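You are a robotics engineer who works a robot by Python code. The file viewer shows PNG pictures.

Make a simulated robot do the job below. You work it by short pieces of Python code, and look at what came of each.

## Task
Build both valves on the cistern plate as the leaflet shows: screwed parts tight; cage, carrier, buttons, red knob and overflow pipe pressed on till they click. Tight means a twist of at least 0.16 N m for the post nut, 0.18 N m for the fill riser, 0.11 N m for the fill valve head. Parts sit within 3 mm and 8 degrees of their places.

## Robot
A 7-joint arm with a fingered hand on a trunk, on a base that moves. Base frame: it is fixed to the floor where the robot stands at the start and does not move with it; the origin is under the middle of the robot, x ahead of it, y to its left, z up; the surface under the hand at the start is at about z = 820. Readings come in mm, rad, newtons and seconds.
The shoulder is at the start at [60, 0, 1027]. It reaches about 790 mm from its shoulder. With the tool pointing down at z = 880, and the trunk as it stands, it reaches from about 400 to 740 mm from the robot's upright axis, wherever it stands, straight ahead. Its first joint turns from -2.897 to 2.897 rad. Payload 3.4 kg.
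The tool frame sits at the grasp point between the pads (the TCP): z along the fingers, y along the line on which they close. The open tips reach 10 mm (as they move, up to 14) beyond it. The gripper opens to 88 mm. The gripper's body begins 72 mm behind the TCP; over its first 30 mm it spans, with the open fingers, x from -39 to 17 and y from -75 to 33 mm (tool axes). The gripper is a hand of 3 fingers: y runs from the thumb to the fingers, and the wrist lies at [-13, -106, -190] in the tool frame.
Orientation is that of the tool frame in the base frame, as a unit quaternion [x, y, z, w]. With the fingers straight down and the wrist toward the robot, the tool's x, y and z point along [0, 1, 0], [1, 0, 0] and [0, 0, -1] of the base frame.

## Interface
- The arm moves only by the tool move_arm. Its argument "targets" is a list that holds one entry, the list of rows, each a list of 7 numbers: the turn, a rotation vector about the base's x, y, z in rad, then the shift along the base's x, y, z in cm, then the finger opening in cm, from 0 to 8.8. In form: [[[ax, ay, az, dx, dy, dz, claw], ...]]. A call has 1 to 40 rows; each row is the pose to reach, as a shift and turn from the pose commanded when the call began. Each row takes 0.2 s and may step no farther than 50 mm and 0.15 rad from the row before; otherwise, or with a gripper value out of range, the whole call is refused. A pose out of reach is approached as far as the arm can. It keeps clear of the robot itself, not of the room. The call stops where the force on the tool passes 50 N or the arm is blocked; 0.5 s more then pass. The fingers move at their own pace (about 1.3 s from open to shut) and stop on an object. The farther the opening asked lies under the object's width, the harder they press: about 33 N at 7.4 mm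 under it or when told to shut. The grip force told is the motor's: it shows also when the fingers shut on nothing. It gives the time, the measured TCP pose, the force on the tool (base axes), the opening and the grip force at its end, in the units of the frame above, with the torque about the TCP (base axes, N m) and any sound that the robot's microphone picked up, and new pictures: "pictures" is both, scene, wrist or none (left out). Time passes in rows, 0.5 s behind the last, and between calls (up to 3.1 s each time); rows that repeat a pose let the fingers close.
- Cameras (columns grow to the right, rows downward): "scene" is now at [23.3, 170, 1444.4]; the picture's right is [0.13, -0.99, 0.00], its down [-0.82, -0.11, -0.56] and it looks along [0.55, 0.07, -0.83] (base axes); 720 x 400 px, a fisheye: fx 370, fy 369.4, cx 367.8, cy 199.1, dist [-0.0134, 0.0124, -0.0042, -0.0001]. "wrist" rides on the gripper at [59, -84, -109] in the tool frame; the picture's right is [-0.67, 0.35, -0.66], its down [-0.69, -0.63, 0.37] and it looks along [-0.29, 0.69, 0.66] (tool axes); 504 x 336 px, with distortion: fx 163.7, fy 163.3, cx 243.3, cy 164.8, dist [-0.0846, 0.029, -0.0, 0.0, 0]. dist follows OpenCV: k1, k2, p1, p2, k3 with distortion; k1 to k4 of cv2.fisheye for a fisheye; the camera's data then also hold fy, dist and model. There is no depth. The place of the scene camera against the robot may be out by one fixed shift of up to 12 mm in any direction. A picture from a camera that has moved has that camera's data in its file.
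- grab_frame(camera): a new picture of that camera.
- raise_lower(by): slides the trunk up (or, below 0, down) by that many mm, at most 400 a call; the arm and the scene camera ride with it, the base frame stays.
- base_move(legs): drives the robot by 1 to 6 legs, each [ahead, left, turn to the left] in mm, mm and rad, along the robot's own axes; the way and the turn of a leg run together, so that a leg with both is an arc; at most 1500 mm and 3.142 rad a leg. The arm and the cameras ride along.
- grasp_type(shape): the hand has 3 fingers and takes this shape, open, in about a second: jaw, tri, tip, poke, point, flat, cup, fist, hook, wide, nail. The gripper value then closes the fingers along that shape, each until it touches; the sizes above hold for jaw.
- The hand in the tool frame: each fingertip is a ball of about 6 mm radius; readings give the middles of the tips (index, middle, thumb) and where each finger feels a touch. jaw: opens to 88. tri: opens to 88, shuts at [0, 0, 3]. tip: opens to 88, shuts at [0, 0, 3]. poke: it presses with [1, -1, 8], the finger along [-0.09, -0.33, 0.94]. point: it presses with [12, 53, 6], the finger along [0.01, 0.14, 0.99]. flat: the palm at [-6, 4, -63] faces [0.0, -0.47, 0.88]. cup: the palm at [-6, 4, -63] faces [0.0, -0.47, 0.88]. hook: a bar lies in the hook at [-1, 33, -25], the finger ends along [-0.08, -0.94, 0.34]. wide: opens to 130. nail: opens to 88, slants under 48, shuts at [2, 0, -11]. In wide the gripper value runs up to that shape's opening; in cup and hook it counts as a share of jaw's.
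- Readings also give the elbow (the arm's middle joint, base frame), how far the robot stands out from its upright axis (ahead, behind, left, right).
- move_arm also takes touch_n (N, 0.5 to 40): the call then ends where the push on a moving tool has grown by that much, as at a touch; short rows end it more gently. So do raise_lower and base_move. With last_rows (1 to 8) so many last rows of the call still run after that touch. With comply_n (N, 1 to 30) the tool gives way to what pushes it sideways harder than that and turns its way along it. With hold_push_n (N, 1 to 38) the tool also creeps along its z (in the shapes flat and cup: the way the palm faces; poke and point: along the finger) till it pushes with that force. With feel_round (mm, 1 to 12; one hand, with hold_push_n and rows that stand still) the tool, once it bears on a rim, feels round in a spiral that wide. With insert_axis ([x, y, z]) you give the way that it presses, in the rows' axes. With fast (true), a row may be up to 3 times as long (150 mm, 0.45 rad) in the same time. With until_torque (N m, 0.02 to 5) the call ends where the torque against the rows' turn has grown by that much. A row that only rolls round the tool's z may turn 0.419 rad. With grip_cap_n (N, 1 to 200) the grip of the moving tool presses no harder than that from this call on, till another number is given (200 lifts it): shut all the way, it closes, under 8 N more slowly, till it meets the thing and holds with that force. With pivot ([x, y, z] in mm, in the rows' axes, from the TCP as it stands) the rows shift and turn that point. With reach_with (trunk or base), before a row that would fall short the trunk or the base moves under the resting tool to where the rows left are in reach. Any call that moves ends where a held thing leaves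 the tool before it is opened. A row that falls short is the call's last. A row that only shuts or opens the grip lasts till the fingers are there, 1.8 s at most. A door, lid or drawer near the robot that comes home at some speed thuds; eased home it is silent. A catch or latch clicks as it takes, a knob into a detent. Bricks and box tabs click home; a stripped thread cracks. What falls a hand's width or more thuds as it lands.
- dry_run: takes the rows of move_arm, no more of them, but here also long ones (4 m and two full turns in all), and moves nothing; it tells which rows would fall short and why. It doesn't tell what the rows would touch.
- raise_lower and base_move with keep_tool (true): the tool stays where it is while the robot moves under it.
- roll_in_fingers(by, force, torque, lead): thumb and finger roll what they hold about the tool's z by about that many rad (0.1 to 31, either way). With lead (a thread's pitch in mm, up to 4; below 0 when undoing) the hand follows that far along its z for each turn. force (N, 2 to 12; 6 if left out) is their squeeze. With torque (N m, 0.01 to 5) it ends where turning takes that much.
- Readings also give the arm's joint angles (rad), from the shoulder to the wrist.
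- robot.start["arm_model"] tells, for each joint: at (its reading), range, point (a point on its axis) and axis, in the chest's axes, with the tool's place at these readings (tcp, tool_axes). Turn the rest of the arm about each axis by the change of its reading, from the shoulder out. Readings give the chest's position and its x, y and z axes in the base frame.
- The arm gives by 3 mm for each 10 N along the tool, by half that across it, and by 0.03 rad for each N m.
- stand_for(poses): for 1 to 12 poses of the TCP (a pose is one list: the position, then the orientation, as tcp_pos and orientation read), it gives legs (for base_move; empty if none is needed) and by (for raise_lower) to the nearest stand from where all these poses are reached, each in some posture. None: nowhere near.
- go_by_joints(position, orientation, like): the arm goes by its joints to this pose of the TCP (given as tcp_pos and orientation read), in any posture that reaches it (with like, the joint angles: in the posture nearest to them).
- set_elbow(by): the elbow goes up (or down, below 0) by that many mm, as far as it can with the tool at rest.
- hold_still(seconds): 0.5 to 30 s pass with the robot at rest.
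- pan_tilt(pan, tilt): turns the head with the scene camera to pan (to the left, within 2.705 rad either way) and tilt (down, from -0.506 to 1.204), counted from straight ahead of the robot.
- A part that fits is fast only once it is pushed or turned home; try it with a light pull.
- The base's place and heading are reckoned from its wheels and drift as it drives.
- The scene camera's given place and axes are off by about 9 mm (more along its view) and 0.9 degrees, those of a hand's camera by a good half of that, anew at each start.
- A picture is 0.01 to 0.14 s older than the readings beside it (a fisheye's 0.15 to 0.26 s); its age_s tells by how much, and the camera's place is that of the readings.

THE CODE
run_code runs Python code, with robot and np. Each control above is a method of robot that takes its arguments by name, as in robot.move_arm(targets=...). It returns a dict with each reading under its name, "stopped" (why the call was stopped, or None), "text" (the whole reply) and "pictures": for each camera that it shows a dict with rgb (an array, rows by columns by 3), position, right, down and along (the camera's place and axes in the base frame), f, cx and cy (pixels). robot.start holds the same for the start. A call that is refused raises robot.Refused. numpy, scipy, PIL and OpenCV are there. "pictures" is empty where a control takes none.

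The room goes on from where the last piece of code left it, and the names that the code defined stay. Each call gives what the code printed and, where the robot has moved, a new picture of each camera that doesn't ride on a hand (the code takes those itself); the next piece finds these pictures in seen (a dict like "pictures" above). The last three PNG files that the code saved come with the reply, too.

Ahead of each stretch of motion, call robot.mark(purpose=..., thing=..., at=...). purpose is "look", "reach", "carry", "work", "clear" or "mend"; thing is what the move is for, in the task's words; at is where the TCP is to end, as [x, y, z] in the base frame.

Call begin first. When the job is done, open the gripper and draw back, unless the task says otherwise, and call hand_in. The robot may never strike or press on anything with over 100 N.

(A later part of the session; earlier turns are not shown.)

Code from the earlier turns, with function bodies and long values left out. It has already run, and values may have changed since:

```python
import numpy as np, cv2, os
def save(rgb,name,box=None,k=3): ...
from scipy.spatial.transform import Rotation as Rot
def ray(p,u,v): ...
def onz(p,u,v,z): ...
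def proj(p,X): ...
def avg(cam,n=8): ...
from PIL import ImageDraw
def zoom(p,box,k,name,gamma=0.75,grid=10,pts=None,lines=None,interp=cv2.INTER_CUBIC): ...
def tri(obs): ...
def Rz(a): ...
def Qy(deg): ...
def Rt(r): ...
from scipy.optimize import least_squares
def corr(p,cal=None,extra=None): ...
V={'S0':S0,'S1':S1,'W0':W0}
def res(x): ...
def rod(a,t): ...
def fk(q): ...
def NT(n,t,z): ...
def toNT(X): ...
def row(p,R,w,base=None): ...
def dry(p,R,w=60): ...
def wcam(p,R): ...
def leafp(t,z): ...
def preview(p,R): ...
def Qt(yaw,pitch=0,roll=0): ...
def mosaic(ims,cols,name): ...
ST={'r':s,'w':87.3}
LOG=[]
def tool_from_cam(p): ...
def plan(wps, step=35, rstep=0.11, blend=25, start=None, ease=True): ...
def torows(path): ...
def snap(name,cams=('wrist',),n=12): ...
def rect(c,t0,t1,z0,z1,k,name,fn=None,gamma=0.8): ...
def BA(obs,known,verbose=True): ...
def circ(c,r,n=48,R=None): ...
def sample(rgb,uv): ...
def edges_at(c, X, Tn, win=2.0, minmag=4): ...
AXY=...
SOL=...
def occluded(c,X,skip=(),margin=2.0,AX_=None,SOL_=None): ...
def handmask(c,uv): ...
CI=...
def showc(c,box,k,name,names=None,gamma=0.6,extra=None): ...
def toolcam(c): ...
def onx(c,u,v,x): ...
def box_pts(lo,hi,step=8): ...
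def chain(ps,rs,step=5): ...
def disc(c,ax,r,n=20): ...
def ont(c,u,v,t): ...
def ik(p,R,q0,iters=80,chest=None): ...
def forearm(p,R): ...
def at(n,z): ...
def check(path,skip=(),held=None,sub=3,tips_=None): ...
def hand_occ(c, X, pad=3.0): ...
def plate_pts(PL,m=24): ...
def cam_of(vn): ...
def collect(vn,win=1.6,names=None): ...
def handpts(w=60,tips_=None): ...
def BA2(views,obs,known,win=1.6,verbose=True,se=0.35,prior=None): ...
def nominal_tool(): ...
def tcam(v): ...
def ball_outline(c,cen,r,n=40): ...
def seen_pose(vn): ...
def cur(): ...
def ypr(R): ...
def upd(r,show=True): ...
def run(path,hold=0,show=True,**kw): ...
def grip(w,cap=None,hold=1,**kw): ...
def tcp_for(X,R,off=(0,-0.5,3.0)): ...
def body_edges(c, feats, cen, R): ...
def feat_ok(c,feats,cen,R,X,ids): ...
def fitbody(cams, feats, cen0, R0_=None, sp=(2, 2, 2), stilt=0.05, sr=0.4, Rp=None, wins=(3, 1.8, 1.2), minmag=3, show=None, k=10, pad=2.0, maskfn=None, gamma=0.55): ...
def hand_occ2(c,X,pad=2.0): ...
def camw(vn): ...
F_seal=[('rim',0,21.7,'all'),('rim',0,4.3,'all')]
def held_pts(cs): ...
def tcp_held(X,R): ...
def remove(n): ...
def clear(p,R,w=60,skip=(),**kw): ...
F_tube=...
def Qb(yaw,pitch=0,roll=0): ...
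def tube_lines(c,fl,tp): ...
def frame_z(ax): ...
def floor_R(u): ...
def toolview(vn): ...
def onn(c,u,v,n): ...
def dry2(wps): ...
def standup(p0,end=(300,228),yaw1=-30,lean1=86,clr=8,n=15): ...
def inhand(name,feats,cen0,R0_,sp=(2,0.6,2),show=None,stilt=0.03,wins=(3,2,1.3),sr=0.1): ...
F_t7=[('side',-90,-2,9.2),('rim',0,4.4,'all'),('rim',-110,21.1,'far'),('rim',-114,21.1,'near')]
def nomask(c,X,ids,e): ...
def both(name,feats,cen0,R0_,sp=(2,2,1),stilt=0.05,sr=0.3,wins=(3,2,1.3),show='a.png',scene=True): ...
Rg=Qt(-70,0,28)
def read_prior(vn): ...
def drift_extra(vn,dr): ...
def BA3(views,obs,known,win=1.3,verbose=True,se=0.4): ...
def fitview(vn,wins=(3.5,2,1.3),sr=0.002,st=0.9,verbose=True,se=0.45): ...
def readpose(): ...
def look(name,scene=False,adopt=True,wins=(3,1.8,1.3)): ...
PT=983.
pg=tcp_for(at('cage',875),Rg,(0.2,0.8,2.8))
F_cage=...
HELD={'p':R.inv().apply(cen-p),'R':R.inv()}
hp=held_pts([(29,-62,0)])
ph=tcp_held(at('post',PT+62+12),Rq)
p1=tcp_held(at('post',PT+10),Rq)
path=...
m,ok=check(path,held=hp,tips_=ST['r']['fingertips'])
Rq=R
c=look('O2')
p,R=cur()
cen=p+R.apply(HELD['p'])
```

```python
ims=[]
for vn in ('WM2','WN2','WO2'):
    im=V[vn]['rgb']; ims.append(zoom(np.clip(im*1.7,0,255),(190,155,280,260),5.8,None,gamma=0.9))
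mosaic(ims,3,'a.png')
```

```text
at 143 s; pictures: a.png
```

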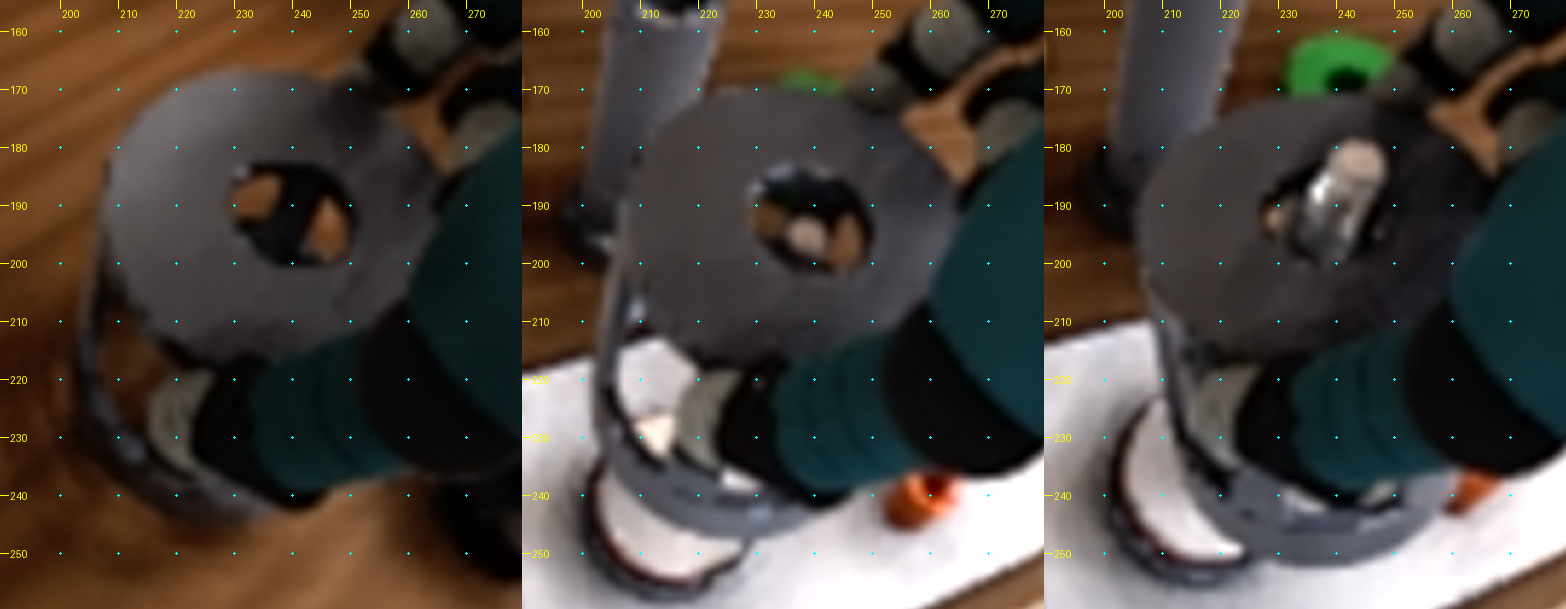

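```python
def fitpts(c,groups,cen0,R0_=None,sp=(3,3,3),stilt=0.3,Rp=None):
    # groups: list of ((z,r),[uv...]) edge points picked by eye
    R0_=R0_ or Rot.identity(); Rp=Rp or Rot.identity()
    def f(x):
        R=R0_*Rot.from_rotvec([x[3],x[4],0]); cen=np.array(cen0)+x[:3]; r=[]
        for (z,r_),pts in groups:
            uv=proj(c,circ(cen+R.apply([0,0,z]),r_,360,R)); m=uv.mean(0)
            for q in pts:
                d=np.linalg.norm(uv-q,axis=1); i=d.argmin(); t=uv[(i+1)%360]-uv[i-1]; t/=np.linalg.norm(t); r.append((np.array(q)-uv[i])@[t[1],-t[0]]/0.6)
        return np.r_[r,Rp.inv().apply(x[:3])/np.array(sp),x[3:]/stilt]
    so=least_squares(f,np.zeros(5),diff_step=None,x_scale=[1,1,1,.02,.02]); x=so.x; R=R0_*Rot.from_rotvec([x[3],x[4],0])
    print('  rms',np.sqrt(np.mean(so.fun[:-5]**2)).round(2),'cen',(cen0+x[:3]).round(1),'axis',R.apply([0,0,1]).round(3)); return cen0+x[:3],R
c=camw('WO2'); p,R=cur()
G=[((0,28.8),[(206,193),(209,183),(215,177.5),(222,174),(233,171.5),(243,170.5),(256,175),(264,183),(207,203),(212,212)]),((-62,28.8),[(211,232),(217,243),(228,250),(240,252),(252,249),(260,241)]),((0,9.7),[(226.8,191),(231,184.5),(232,198),(238,200.3),(246,198),(248.5,193)])]
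cen,Rb=fitpts(c,G,p+R.apply(HELD['p']),sp=(3,1.0,3),Rp=R); print(cen-at('post',960),R.inv().apply(cen-p),'foot',cen+Rb.apply([0,0,-62])-at('post',0))
zoom(dict(rgb=np.clip(c['rgb']*1.7,0,255)),(190,155,280,260),10,'a.png',gamma=0.9,lines=[proj(c,circ(cen-Rb.apply([0,0,z]),r_,48,Rb)) for z,r_ in((62,28.8),(0,9.7),(0,28.8))])
c=camw('WN2'); pN,RN=seen_pose('WN2')
G=[((0,28.8),[(207,189),(211,179),(222,170.5),(234,169.5),(244,171),(256,176),(264,184),(208.5,203),(214,212)]),((-62,28.8),[(202,225),(204,235),(212,243),(222,247.5),(232,247.5),(240,244.5)]),((0,9.7),[(229,190),(233,184),(231,196.5),(241,201.5),(247,200.5),(250.3,194),(246,186)])]
c2,Rb2=fitpts(c,G,pN+RN.apply(HELD['p']),sp=(3,1.0,3),Rp=RN); print(c2-at('post',960),RN.inv().apply(c2-pN))
```

```text
rms 1.16 cen [433.2 257.5 966. ] axis [0.189 0.205 0.96 ]
[1.07333604 0.82283646 6.00211173] [ 2.91946064 -0.08813861  0.93118843] foot [-10.64649635 -11.91046332 906.46633589]
  rms 0.89 cen [430.8 257.6 989.9] axis [0.047 0.011 0.999]
[-1.27110367  0.94813662 29.90163267] [ 1.76248777 -0.71722218 -0.58553973]
at 143 s; pictures: a.png
```

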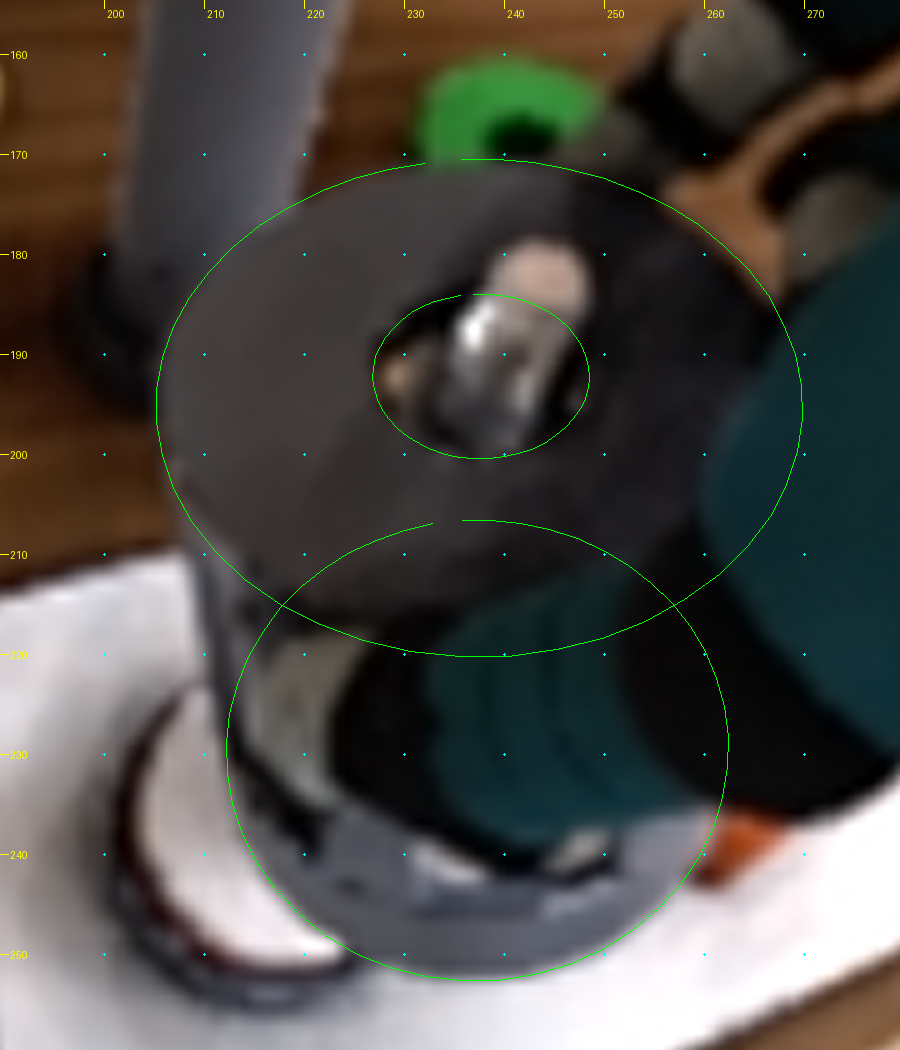

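```python
import inspect
print(HELD); print({k:v for k,v in SOL.items()}); print({k:np.round(v,1) for k,v in AXY.items()})
c=look('P2',scene=True,adopt=False)
zoom(V['WP2'],(0,0,504,336),2.5,'a.png',grid=50,gamma=0.6)
zoom(V['SP2'],(0,0,720,400),2,'b.png',grid=50,gamma=0.7)
```

```text
{'p': array([ 2.45, -0.7 , -2.4 ]), 'R': Rotation.from_matrix(array([[ 0.74147712,  0.47805309,  0.47082579],
                            [ 0.54186294, -0.84046687,  0.00001872],
                            [ 0.39572243,  0.25510917, -0.8822262 ]]))}
{'blue': [(27, 822, 861)], 'purple': [(18, 822, 840)], 'teal': [(11, 822, 840)], 'head': [(21, 822, 850)], 'riser': [(13, 822, 944), (17, 822, 836)], 'ovf': [(8, 822, 952)], 'green': [(23, 822, 848)], 'cage': [(29, 820, 881.5)], 'nut': [(14, 822, 836)], 'chrome': [(26, 826, 837.5)], 'washer': [(19.4, 822, 826.5)], 'osock': [(13, 834, 855)], 'inlet': [(10, 834, 858)], 'rsock': [(7, 834, 861)], 'wtube': [(9, 821, 935), (21, 821, 825)], 'post': [(4, 831, 983.5)], 'seal': [(21.6, 831, 835)], 'knob': [(11, 822, 836)], 'yellow': [(6, 822, 853)], 'pink': [(10, 822, 846)], 'hookbase': [(4, 822, 970)], 'carrier': [(28, 832, 842), (12, 822, 848)], 'seat': [(25, 831, 841.2), (22, 841, 844.2)], 'ftube': [(9.2, 0, 114.5), (21, 0, 5)], 'piston': [(9.3, 844, 960), (21, 844, 849)]}
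{'blue': array([533.5, 479.8]), 'purple': array([566.8, 408.6]), 'teal': array([583.4, 340.5]), 'head': array([528.4, 328.7]), 'riser': array([529.6, 262.1]), 'ovf': array([606.6, 235.2]), 'green': array([556.5, 192.1]), 'cage': array([616., 112.]), 'nut': array([563.2,  68.1]), 'chrome': array([544.4,   2.3]), 'washer': array([495.8, 390.2]), 'osock': array([468.2, 196.3]), 'inlet': array([461.1, 128.6]), 'rsock': array([423.2, 187.2]), 'wtube': array([445.9, 355.1]), 'post': array([432.1, 256.7]), 'seal': array([387.4, 338.4]), 'knob': array([481.4, 438.7]), 'yellow': array([466.7, -15. ]), 'pink': array([743.2,  34.1]), 'hookbase': array([605.1,   9.2]), 'carrier': array([414.5, 429. ]), 'seat': array([432.1, 256.7]), 'ftube': array([301.6, 253.5]), 'piston': array([432.1, 256.7])}
  WP2 n 262 15 mad 0.19 rot [ 0.001  -0.0011 -0.0007] tr [1.5 0.3 0.3] [0.35 0.35 0.22]
  seen [431.6 254.9 965.5] [-45.58  -0.16  27.83] seen-est [ 0.01 -0.   -0.01] [0. 0. 0.] seen-read [1.2 0.2 1.1]
at 143 s; pictures: a.png, b.png
```

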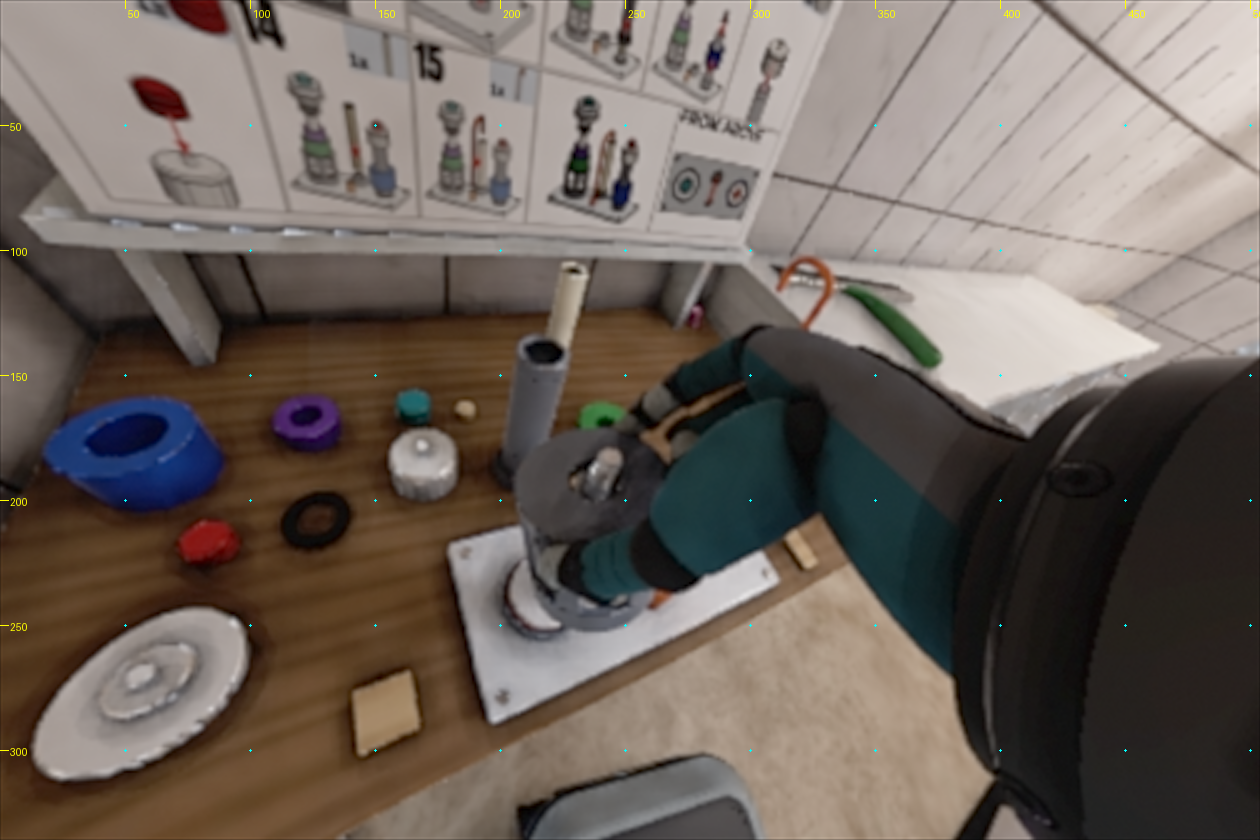

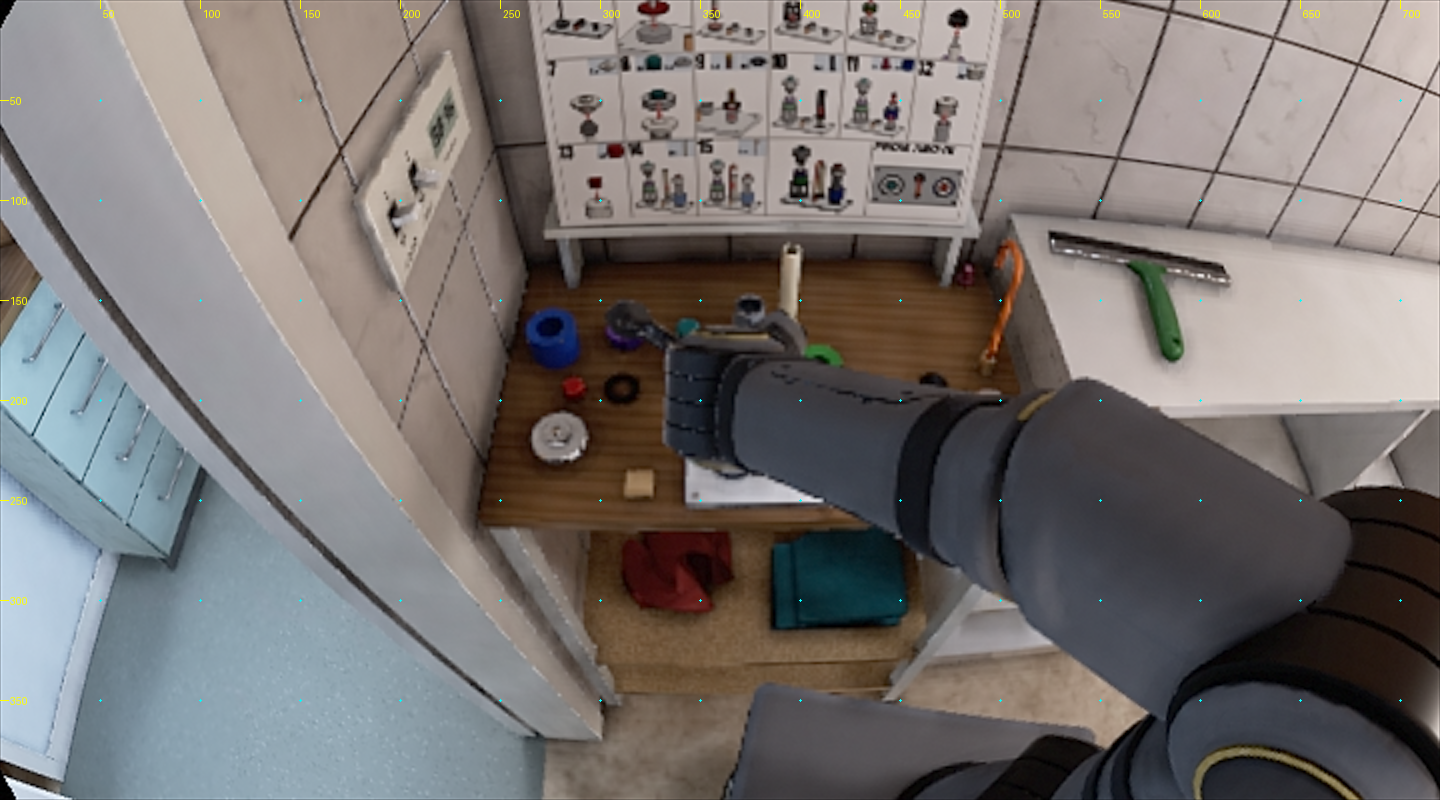

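```python
ims=[zoom(V['W'+n],(190,155,290,265),7,None,gamma=0.5) for n in ('N2','P2')]
mosaic(ims,2,'a.png')
print(ST['r']['text'])
for k in ('WN2','WO2','WP2'): print(k, seen_pose(k)[0], ypr(seen_pose(k)[1]))
print(CI.keys())
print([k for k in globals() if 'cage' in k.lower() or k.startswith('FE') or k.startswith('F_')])
```

```text
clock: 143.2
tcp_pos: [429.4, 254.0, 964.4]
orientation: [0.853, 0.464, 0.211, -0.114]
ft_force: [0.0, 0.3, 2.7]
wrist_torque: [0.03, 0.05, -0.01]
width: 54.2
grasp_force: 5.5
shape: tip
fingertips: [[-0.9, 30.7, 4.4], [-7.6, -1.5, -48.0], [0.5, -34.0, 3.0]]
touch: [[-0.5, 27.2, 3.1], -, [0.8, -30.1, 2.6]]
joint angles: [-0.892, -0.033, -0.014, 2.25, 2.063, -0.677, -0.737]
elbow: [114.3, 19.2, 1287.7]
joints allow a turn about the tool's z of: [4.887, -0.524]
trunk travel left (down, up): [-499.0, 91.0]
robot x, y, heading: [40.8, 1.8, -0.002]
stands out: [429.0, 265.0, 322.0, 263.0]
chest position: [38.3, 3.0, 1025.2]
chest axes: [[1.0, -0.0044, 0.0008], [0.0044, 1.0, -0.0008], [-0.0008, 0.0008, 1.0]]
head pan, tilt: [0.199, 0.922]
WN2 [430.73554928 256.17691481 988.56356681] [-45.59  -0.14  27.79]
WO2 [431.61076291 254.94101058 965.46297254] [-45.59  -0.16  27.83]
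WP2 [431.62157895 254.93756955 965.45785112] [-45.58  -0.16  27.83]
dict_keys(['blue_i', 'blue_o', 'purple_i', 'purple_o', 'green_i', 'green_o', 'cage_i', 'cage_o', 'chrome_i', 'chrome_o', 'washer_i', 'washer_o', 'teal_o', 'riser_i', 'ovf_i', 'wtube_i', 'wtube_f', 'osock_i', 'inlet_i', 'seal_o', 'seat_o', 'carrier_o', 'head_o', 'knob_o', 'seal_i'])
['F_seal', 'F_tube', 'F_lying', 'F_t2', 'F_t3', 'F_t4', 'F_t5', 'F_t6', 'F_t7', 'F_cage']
at 143 s; pictures: a.png
```

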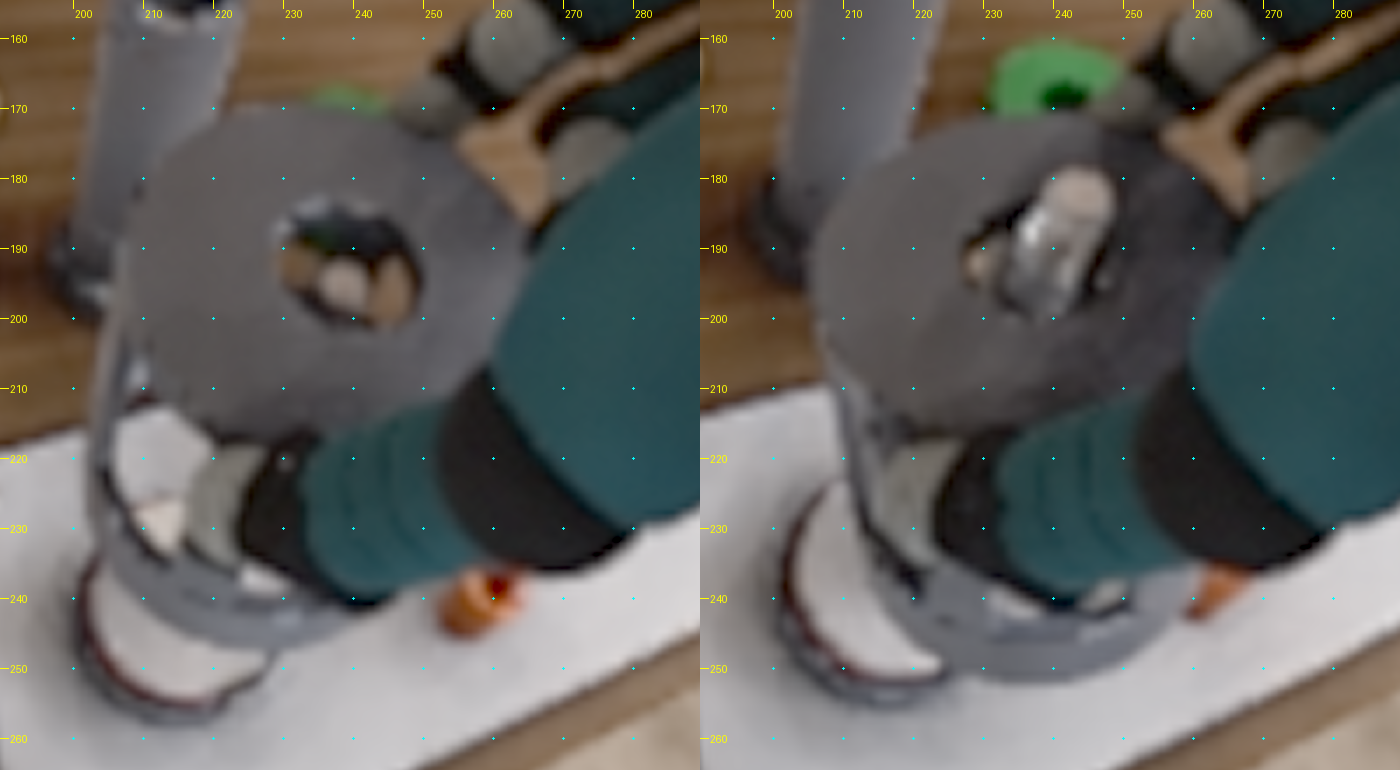

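```python
c=camw('WP2'); P=AXY['post']
ax=np.array([0.189,0.205,0.96]); Rc=frame_z(ax); cen=np.array([433.2,257.5,966.0])
def cl(X): u=proj(c,X); return np.vstack([u,u[:1]])
L=[cl(circ([*P,958.5],9.2,48)),cl(circ([*P,983],4,32)),cl(circ(cen,9.7,48,Rc)),cl(circ(cen,28.5,48,Rc))]
a=zoom(c,(215,170,260,210),16,None,gamma=0.5,lines=L); b=zoom(c,(215,170,260,210),16,None,gamma=0.5,grid=0)
mosaic([a,b],2,'a.png')
print(F_cage, CI['wtube_i'],CI['cage_i'],CI['cage_o'])
print(list(V.keys()))
for l in LOG[-8:]: print(l['clock'],l['tcp_pos'],l['ft_force'],l['wrist_torque'],l['stopped'],l['width'])
```

```text
[('rim', 0, 9.7, 'all'), ('rim', 0, 28.8, 'far'), ('rim', -62, 28.8, 'near')] ['wtube', 934.1019729186823, 4.371705345757755] ['cage', 881.2908460820497, 9.258275296024788] ['cage', 881.3826542861967, 28.666682881850164]
['S0', 'S1', 'W0', 'WA', 'SA', 'WB', 'SB', 'WC', 'SC', 'WD', 'SD', 'WE', 'WF', 'SF', 'WG', 'WH', 'WI', 'WJ', 'SJ', 'WK', 'SK', 'WL', 'SL', 'SM', 'WN', 'SN', 'WO', 'WP', 'WQ', 'WR', 'WS', 'WT', 'WU', 'SU', 'SU2', 'WV', 'WW', 'WX', 'WY', 'SY', 'WZ', 'WA2', 'WB2', 'WC2', 'WD2', 'WE2', 'WF2', 'WG2', 'WH2', 'SH2', 'WI2', 'SI2', 'WJ2', 'SJ2', 'WK2', 'SK2', 'WL2', 'SL2', 'WM2', 'WN2', 'SN2', 'WO2', 'WP2', 'SP2']
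131.7 [613.6, 111.2, 928.9] [-0.3, 0.8, 0.3] [0.0, 0.0, 0.02] None 79.6
132.6 [613.6, 111.3, 929.0] [-0.8, -0.3, -0.1] [-0.01, -0.03, 0.02] None 87.1
133.8 [613.6, 111.3, 929.0] [0.0, -0.7, -0.3] [0.01, -0.02, 0.0] None 87.2
135.4 [613.1, 111.2, 877.0] [-0.3, -0.1, 0.2] [0.01, 0.03, 0.0] None 72.7
136.6 [613.1, 111.0, 876.8] [-0.7, 0.7, -0.3] [0.0, 0.03, -0.02] None 55.6
137.7 [611.6, 110.2, 887.9] [0.9, -0.4, -0.1] [-0.02, 0.01, 0.01] None 55.3
141.9 [428.8, 255.7, 990.1] [0.0, -0.6, -0.3] [-0.01, 0.01, -0.02] None 54.7
143.2 [429.4, 254.0, 964.4] [0.0, 0.3, 2.7] [0.03, 0.05, -0.01] None 54.2
at 143 s; pictures: a.png
```

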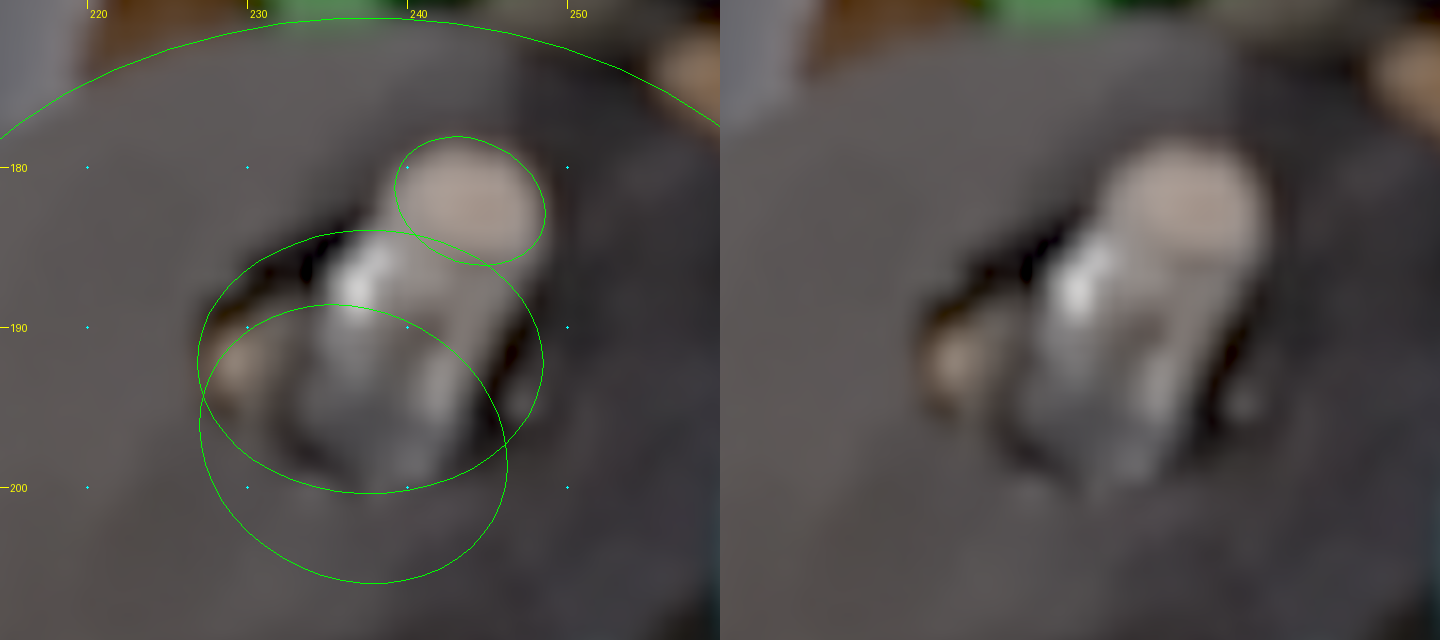

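```python
ims=[]
for vn in ['WK2','WL2','WM2','WJ2','WI2','WH2']:
    try:
        c=cam_of(vn)
    except Exception as e:
        c=V[vn]
    X=np.vstack([circ([616,112,z],30,24) for z in (820,882)]); uv=proj(c,X); lo=uv.min(0)-5; hi=uv.max(0)+5
    print(vn,lo.round(),hi.round(),np.round(c['position']))
    k=460/(hi-lo).max(); ims.append(zoom(c,(*lo,*hi),k,None,gamma=0.5,grid=0))
mosaic(ims,3,'a.png')
zoom(V['WN2'],(222,176,258,208),24,'b.png',gamma=0.45)
```

```text
WK2 [267. 183.] [316. 226.] [ 333.  291. 1052.]
WL2 [195. 186.] [261. 261.] [ 569.  186. 1050.]
WM2 [195. 166.] [273. 253.] [ 569.  183. 1011.]
WJ2 [234. 194.] [276. 229.] [ 345.  296. 1183.]
WI2 [230. 195.] [271. 229.] [ 345.  296. 1200.]
WH2 [226. 196.] [265. 229.] [ 343.  294. 1224.]
at 143 s; pictures: a.png, b.png
```

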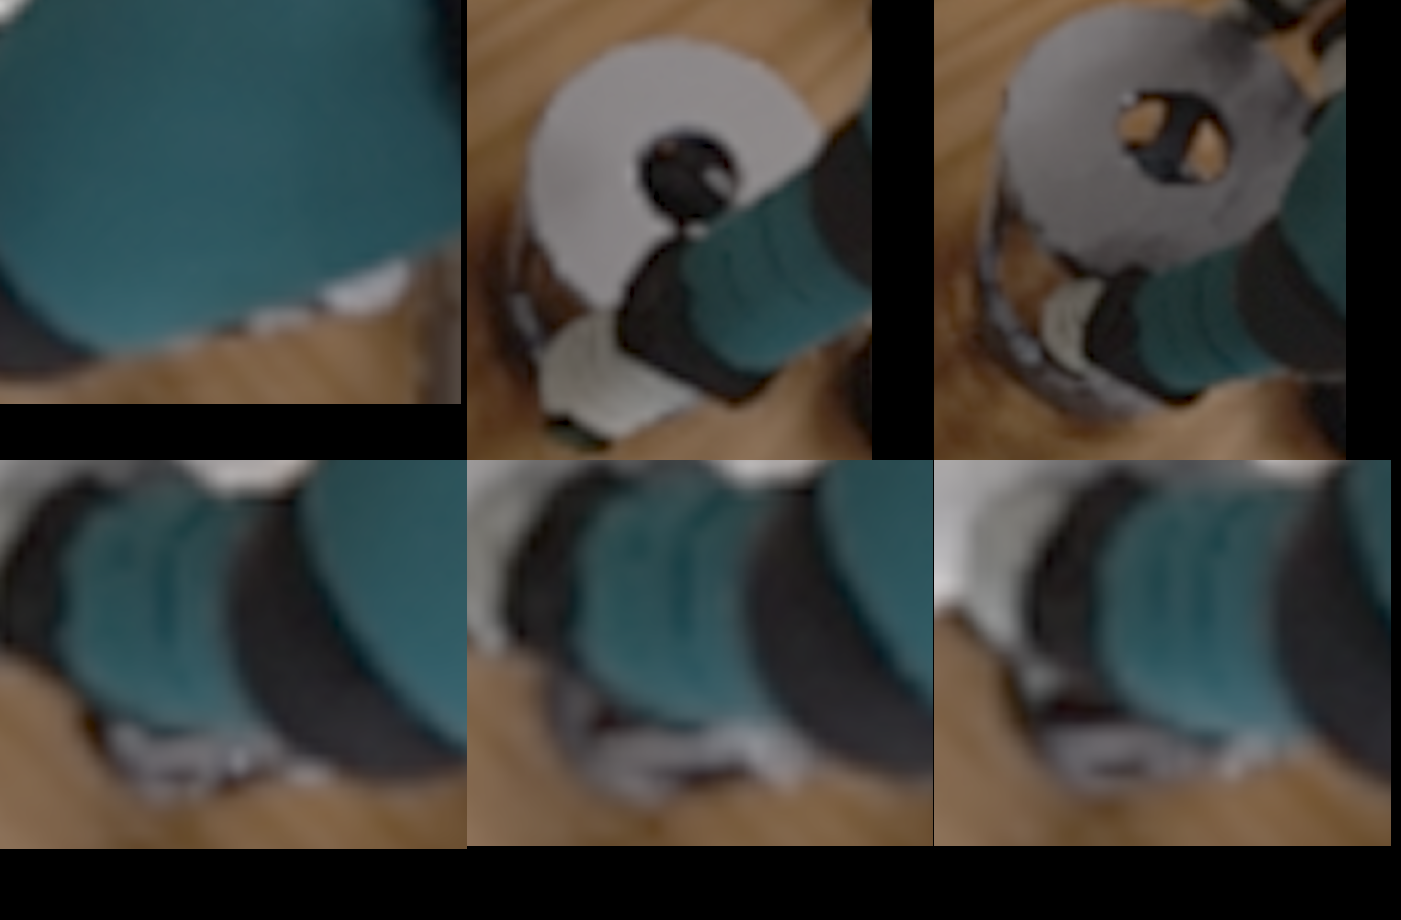

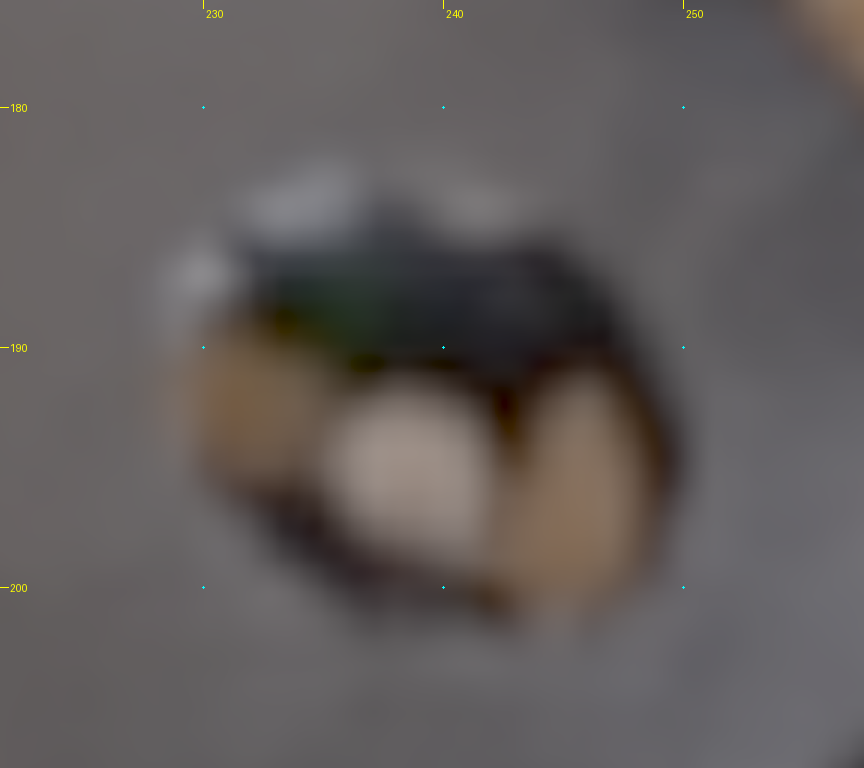

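```python
ims=[]
for vn in ['WK2','WL2','WM2','SK2','SL2','SJ2']:
    try: c=cam_of(vn)
    except Exception as e:
        print(vn,'no fit',e); c=V[vn]
    X=np.vstack([circ([*P,z],16,24) for z in (940,990)]); uv=proj(c,X); lo=uv.min(0)-3; hi=uv.max(0)+3
    print(vn,lo.round(),hi.round(),np.round(c['position']))
    if (hi-lo).max()>400: continue
    cl=lambda X:(lambda u:np.vstack([u,u[:1]]))(proj(c,X))
    k=460/(hi-lo).max(); ims.append(zoom(c,(*lo,*hi),k,None,gamma=0.7,grid=0,lines=[cl(circ([*P,958.5],9.2,32)),cl(circ([*P,983],4,32))]))
mosaic(ims,3,'a.png')
```

```text
WK2 [219. 150.] [296. 211.] [ 333.  291. 1052.]
WL2 [  -287977. -22622589.] [618456.   -492.] [ 569.  186. 1050.]
WM2 [ -221. -5588.] [417. -61.] [ 569.  183. 1011.]
SK2 [396.  45.] [425.  85.] [  38.  179. 1417.]
SL2 [353. 164.] [379. 205.] [  66.  176. 1437.]
SJ2 [396.  45.] [425.  85.] [  38.  179. 1413.]
at 143 s; pictures: a.png
```

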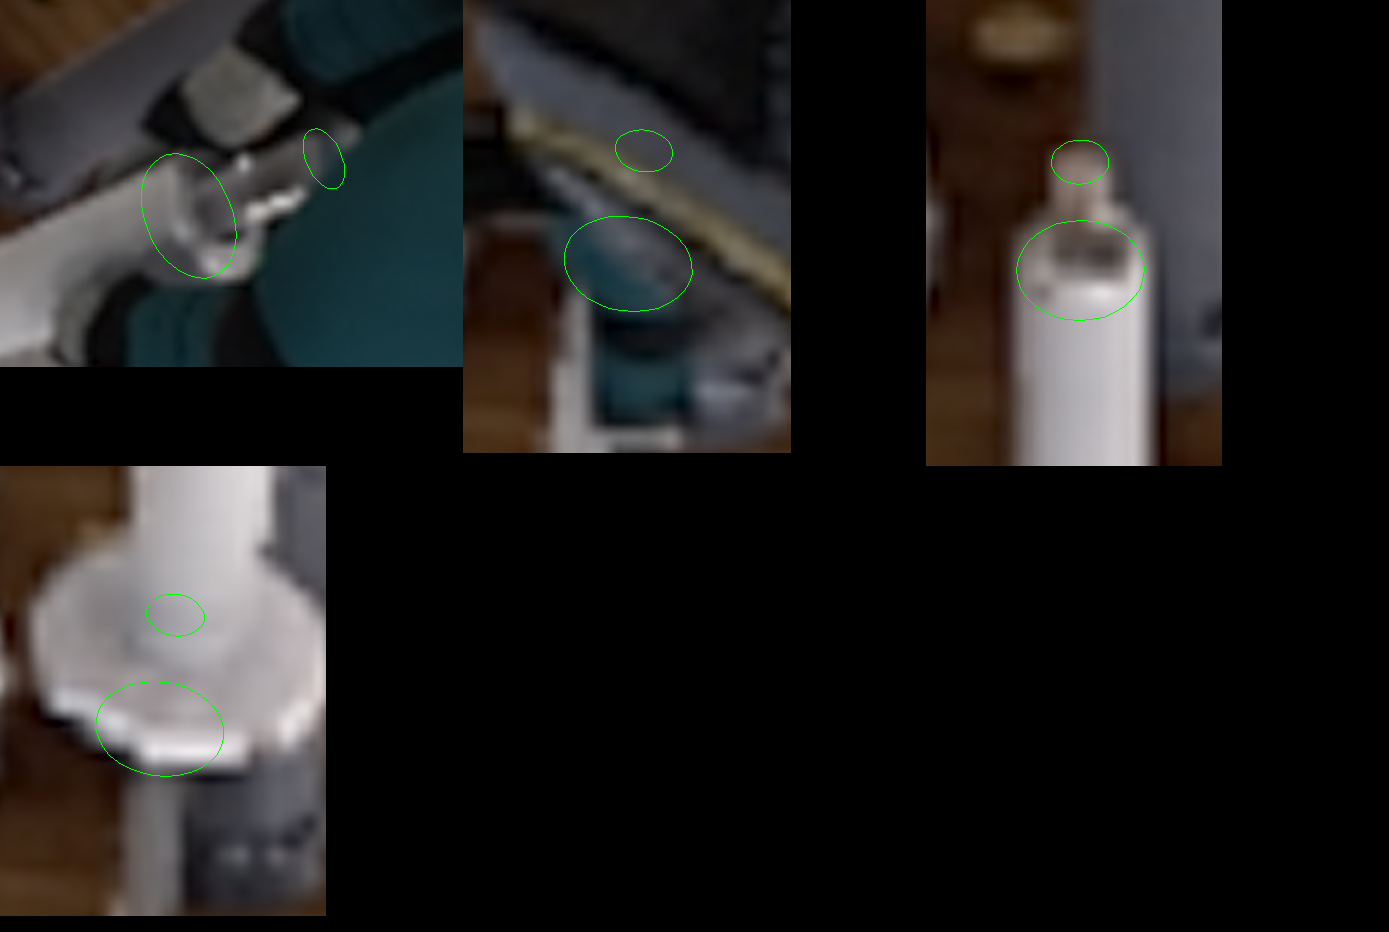

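```python
ims=[]
for vn in ['WP2','WN2','WK2','SL2','SN2']:
    try: c=cam_of(vn)
    except Exception as e:
        print(vn,'no fit',e); c=V[vn]
    X=np.vstack([circ([*P,z],26,24) for z in (831,856)]); uv=proj(c,X); lo=uv.min(0)-3; hi=uv.max(0)+3
    cl=lambda X:(lambda u:np.vstack([u,u[:1]]))(proj(c,X))
    k=460/(hi-lo).max(); 
    if vn in('WP2','WK2','SL2'):
        ims.append(zoom(c,(*lo,*hi),k,None,gamma=0.7,grid=0,lines=[cl(circ([*P,849],21,32)),cl(circ([*P,841],24.8,32)),cl(circ([*P,831],24.8,32))]))
        ims.append(zoom(c,(*lo,*hi),k,None,gamma=0.7,grid=0))
mosaic(ims[0::2]+ims[1::2],3,'a.png')
print(F_tube,F_t7,F_seal)
```

```text
[('rim', 0, 4.4, 'all'), ('rim', 0, 9, 'far'), ('side', -80, -4, 9.2), ('rim', -110, 21.2, 'all')] [('side', -90, -2, 9.2), ('rim', 0, 4.4, 'all'), ('rim', -110, 21.1, 'far'), ('rim', -114, 21.1, 'near')] [('rim', 0, 21.7, 'all'), ('rim', 0, 4.3, 'all')]
at 143 s; pictures: a.png
```

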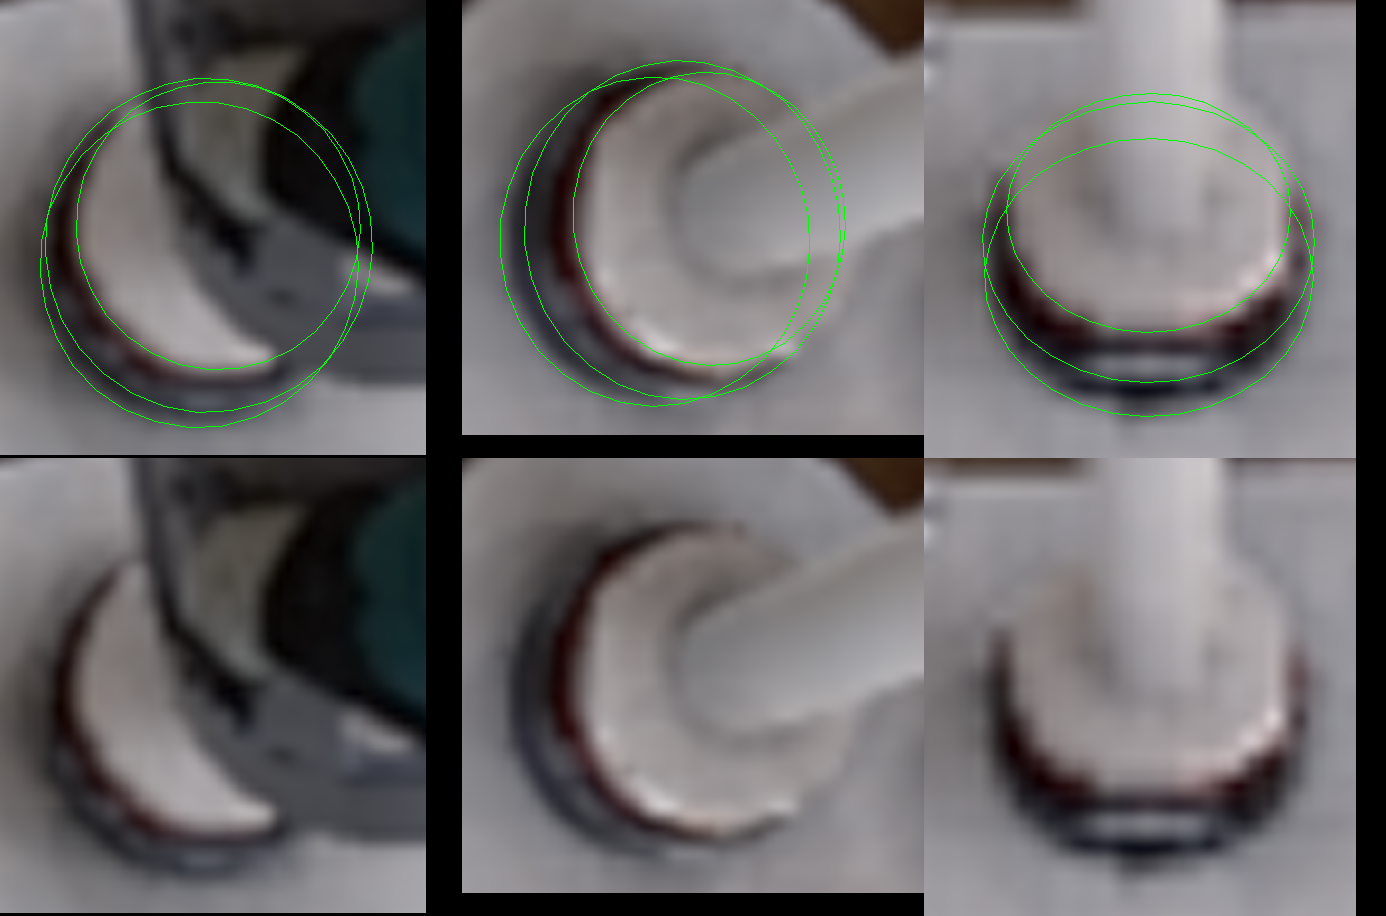

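```python
for i,l in enumerate(LOG):
    if l.get('stopped') or (abs(l['tcp_pos'][0]-432)<15 and abs(l['tcp_pos'][1]-256)<15): print(i,l['clock'],l['tcp_pos'],l['ft_force'],str(l['stopped'])[:50],l['width'],l['shape'])
ims=[]
for vn in V:
    try: c=cam_of(vn)
    except Exception as e: continue
    X=np.vstack([circ([*P,z],27,24) for z in (831,850)])
    if ((X-c['position'])@c['along']).min()<50: continue
    uv=proj(c,X); lo=uv.min(0)-2; hi=uv.max(0)+2
    if lo.min()<0 or hi[0]>c['rgb'].shape[1] or hi[1]>c['rgb'].shape[0]: continue
    im=zoom(c,(*lo,*hi),200/(hi-lo).max(),None,gamma=0.7,grid=0); ImageDraw.Draw(im).text((2,2),vn,fill=(255,255,0)); ims.append(im)
mosaic(ims,7,'a.png')
```

```text
7 17.1 [428.3, 254.3, 997.7] [-0.4, 0.1, 0.3] None 36.4 tip
8 18.2 [431.0, 254.6, 991.0] [0.3, -0.6, 0.6] None 36.3 tip
9 20.3 [432.0, 254.7, 976.7] [-1.1, -0.5, 2.9] stopped in row 6: the force on the tool changed by 34.9 tip
10 26.2 [429.9, 255.1, 852.1] [1.0, 0.0, -0.3] None 36.0 tip
11 27.6 [430.0, 255.0, 852.0] [-0.2, -0.1, 0.1] None 53.2 tip
15 35.6 [444.7, 341.2, 1086.8] [0.0, 0.2, -0.2] stopped in row 8: the held thing left the tool; th 7.4 tip
27 69.4 [223.7, 252.3, 133.7] [-0.7, -0.1, -0.4] stopped in row 6: the held thing left the tool; th 9.6 jaw
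44 116.3 [433.0, 253.5, 1112.4] [0.5, -0.2, -0.2] None 12.3 jaw
45 117.6 [434.8, 256.3, 1089.7] [-0.7, 0.2, -0.4] None 10.5 jaw
46 119.8 [435.0, 256.2, 1070.9] [-0.1, -0.5, -0.5] None 10.5 jaw
47 126.4 [429.2, 254.4, 945.7] [0.1, 0.2, -1.2] stopped in row 29: the force on the tool changed b 11.7 jaw
48 128.0 [429.1, 254.5, 946.2] [-0.3, -0.1, 0.1] None 34.2 jaw
55 141.9 [428.8, 255.7, 990.1] [0.0, -0.6, -0.3] None 54.7 tip
56 143.2 [429.4, 254.0, 964.4] [0.0, 0.3, 2.7] None 54.2 tip
at 143 s; pictures: a.png
```

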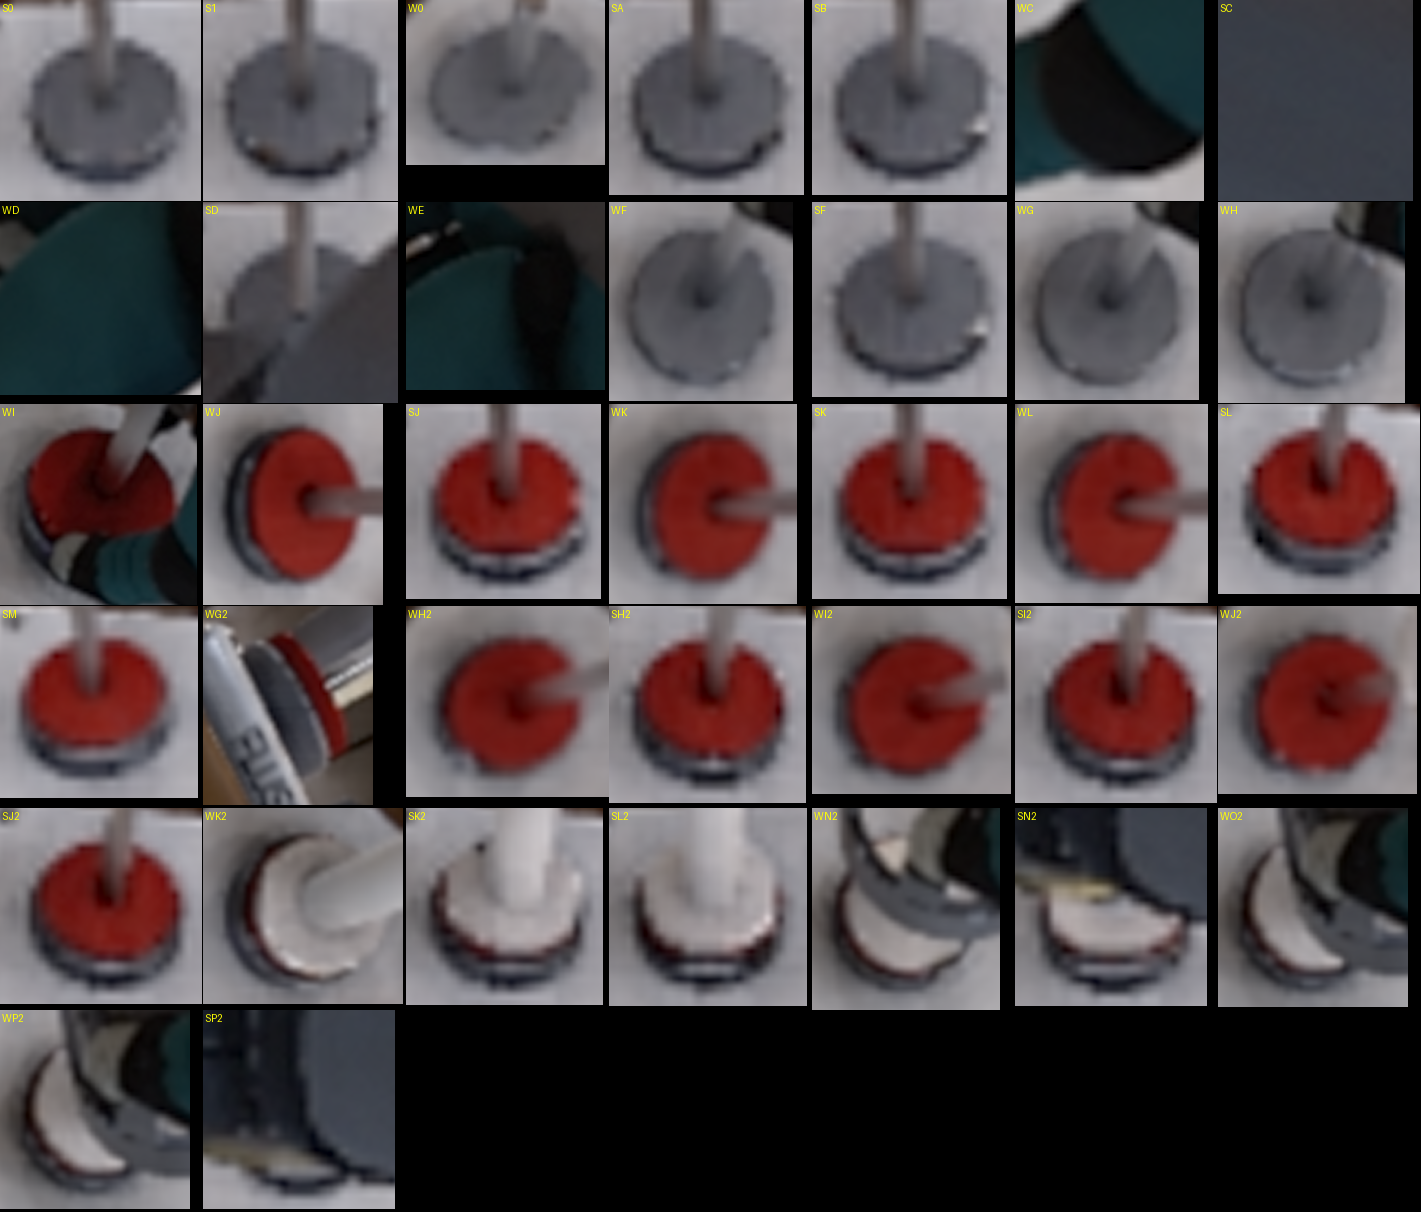

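```python
c=cam_of('WG2'); print(c['position'])
X=np.vstack([circ([*P,z],30,24) for z in (825,860)]); uv=proj(c,X); lo=uv.min(0)-2; hi=uv.max(0)+2
cl=lambda X:(lambda u:np.vstack([u,u[:1]]))(proj(c,X))
k=700/(hi-lo).max()
a=zoom(c,(*lo,*hi),k,None,gamma=0.7,lines=[cl(circ([*P,841],24.8,48)),cl(circ([*P,831],24.8,48)),cl(circ([*P,849],21.7,48))]); b=zoom(c,(*lo,*hi),k,None,gamma=0.7,grid=0)
mosaic([a,b],2,'a.png')
cs=[cam_of(v) for v in ('WJ','WK','WL','SJ','SK','WI2','SI2')]
cen,_=fitbody(cs,[('rim',0,21.7,'far')],[*P,847],sp=(1,1,5),stilt=0.01,sr=0.3,show='b.png')
```

```text
[188.07677457 279.5663163  808.00961736]
  fit n [35, 37, 36, 2, 34, 41, 34] mad 0.22 cen [431.72 256.89 844.63] [0.15 0.16 0.43] tilt deg(x,y) [-2.3  1.2] [1.1 1.4] dr [1.83]
at 143 s; pictures: a.png, b.png
```

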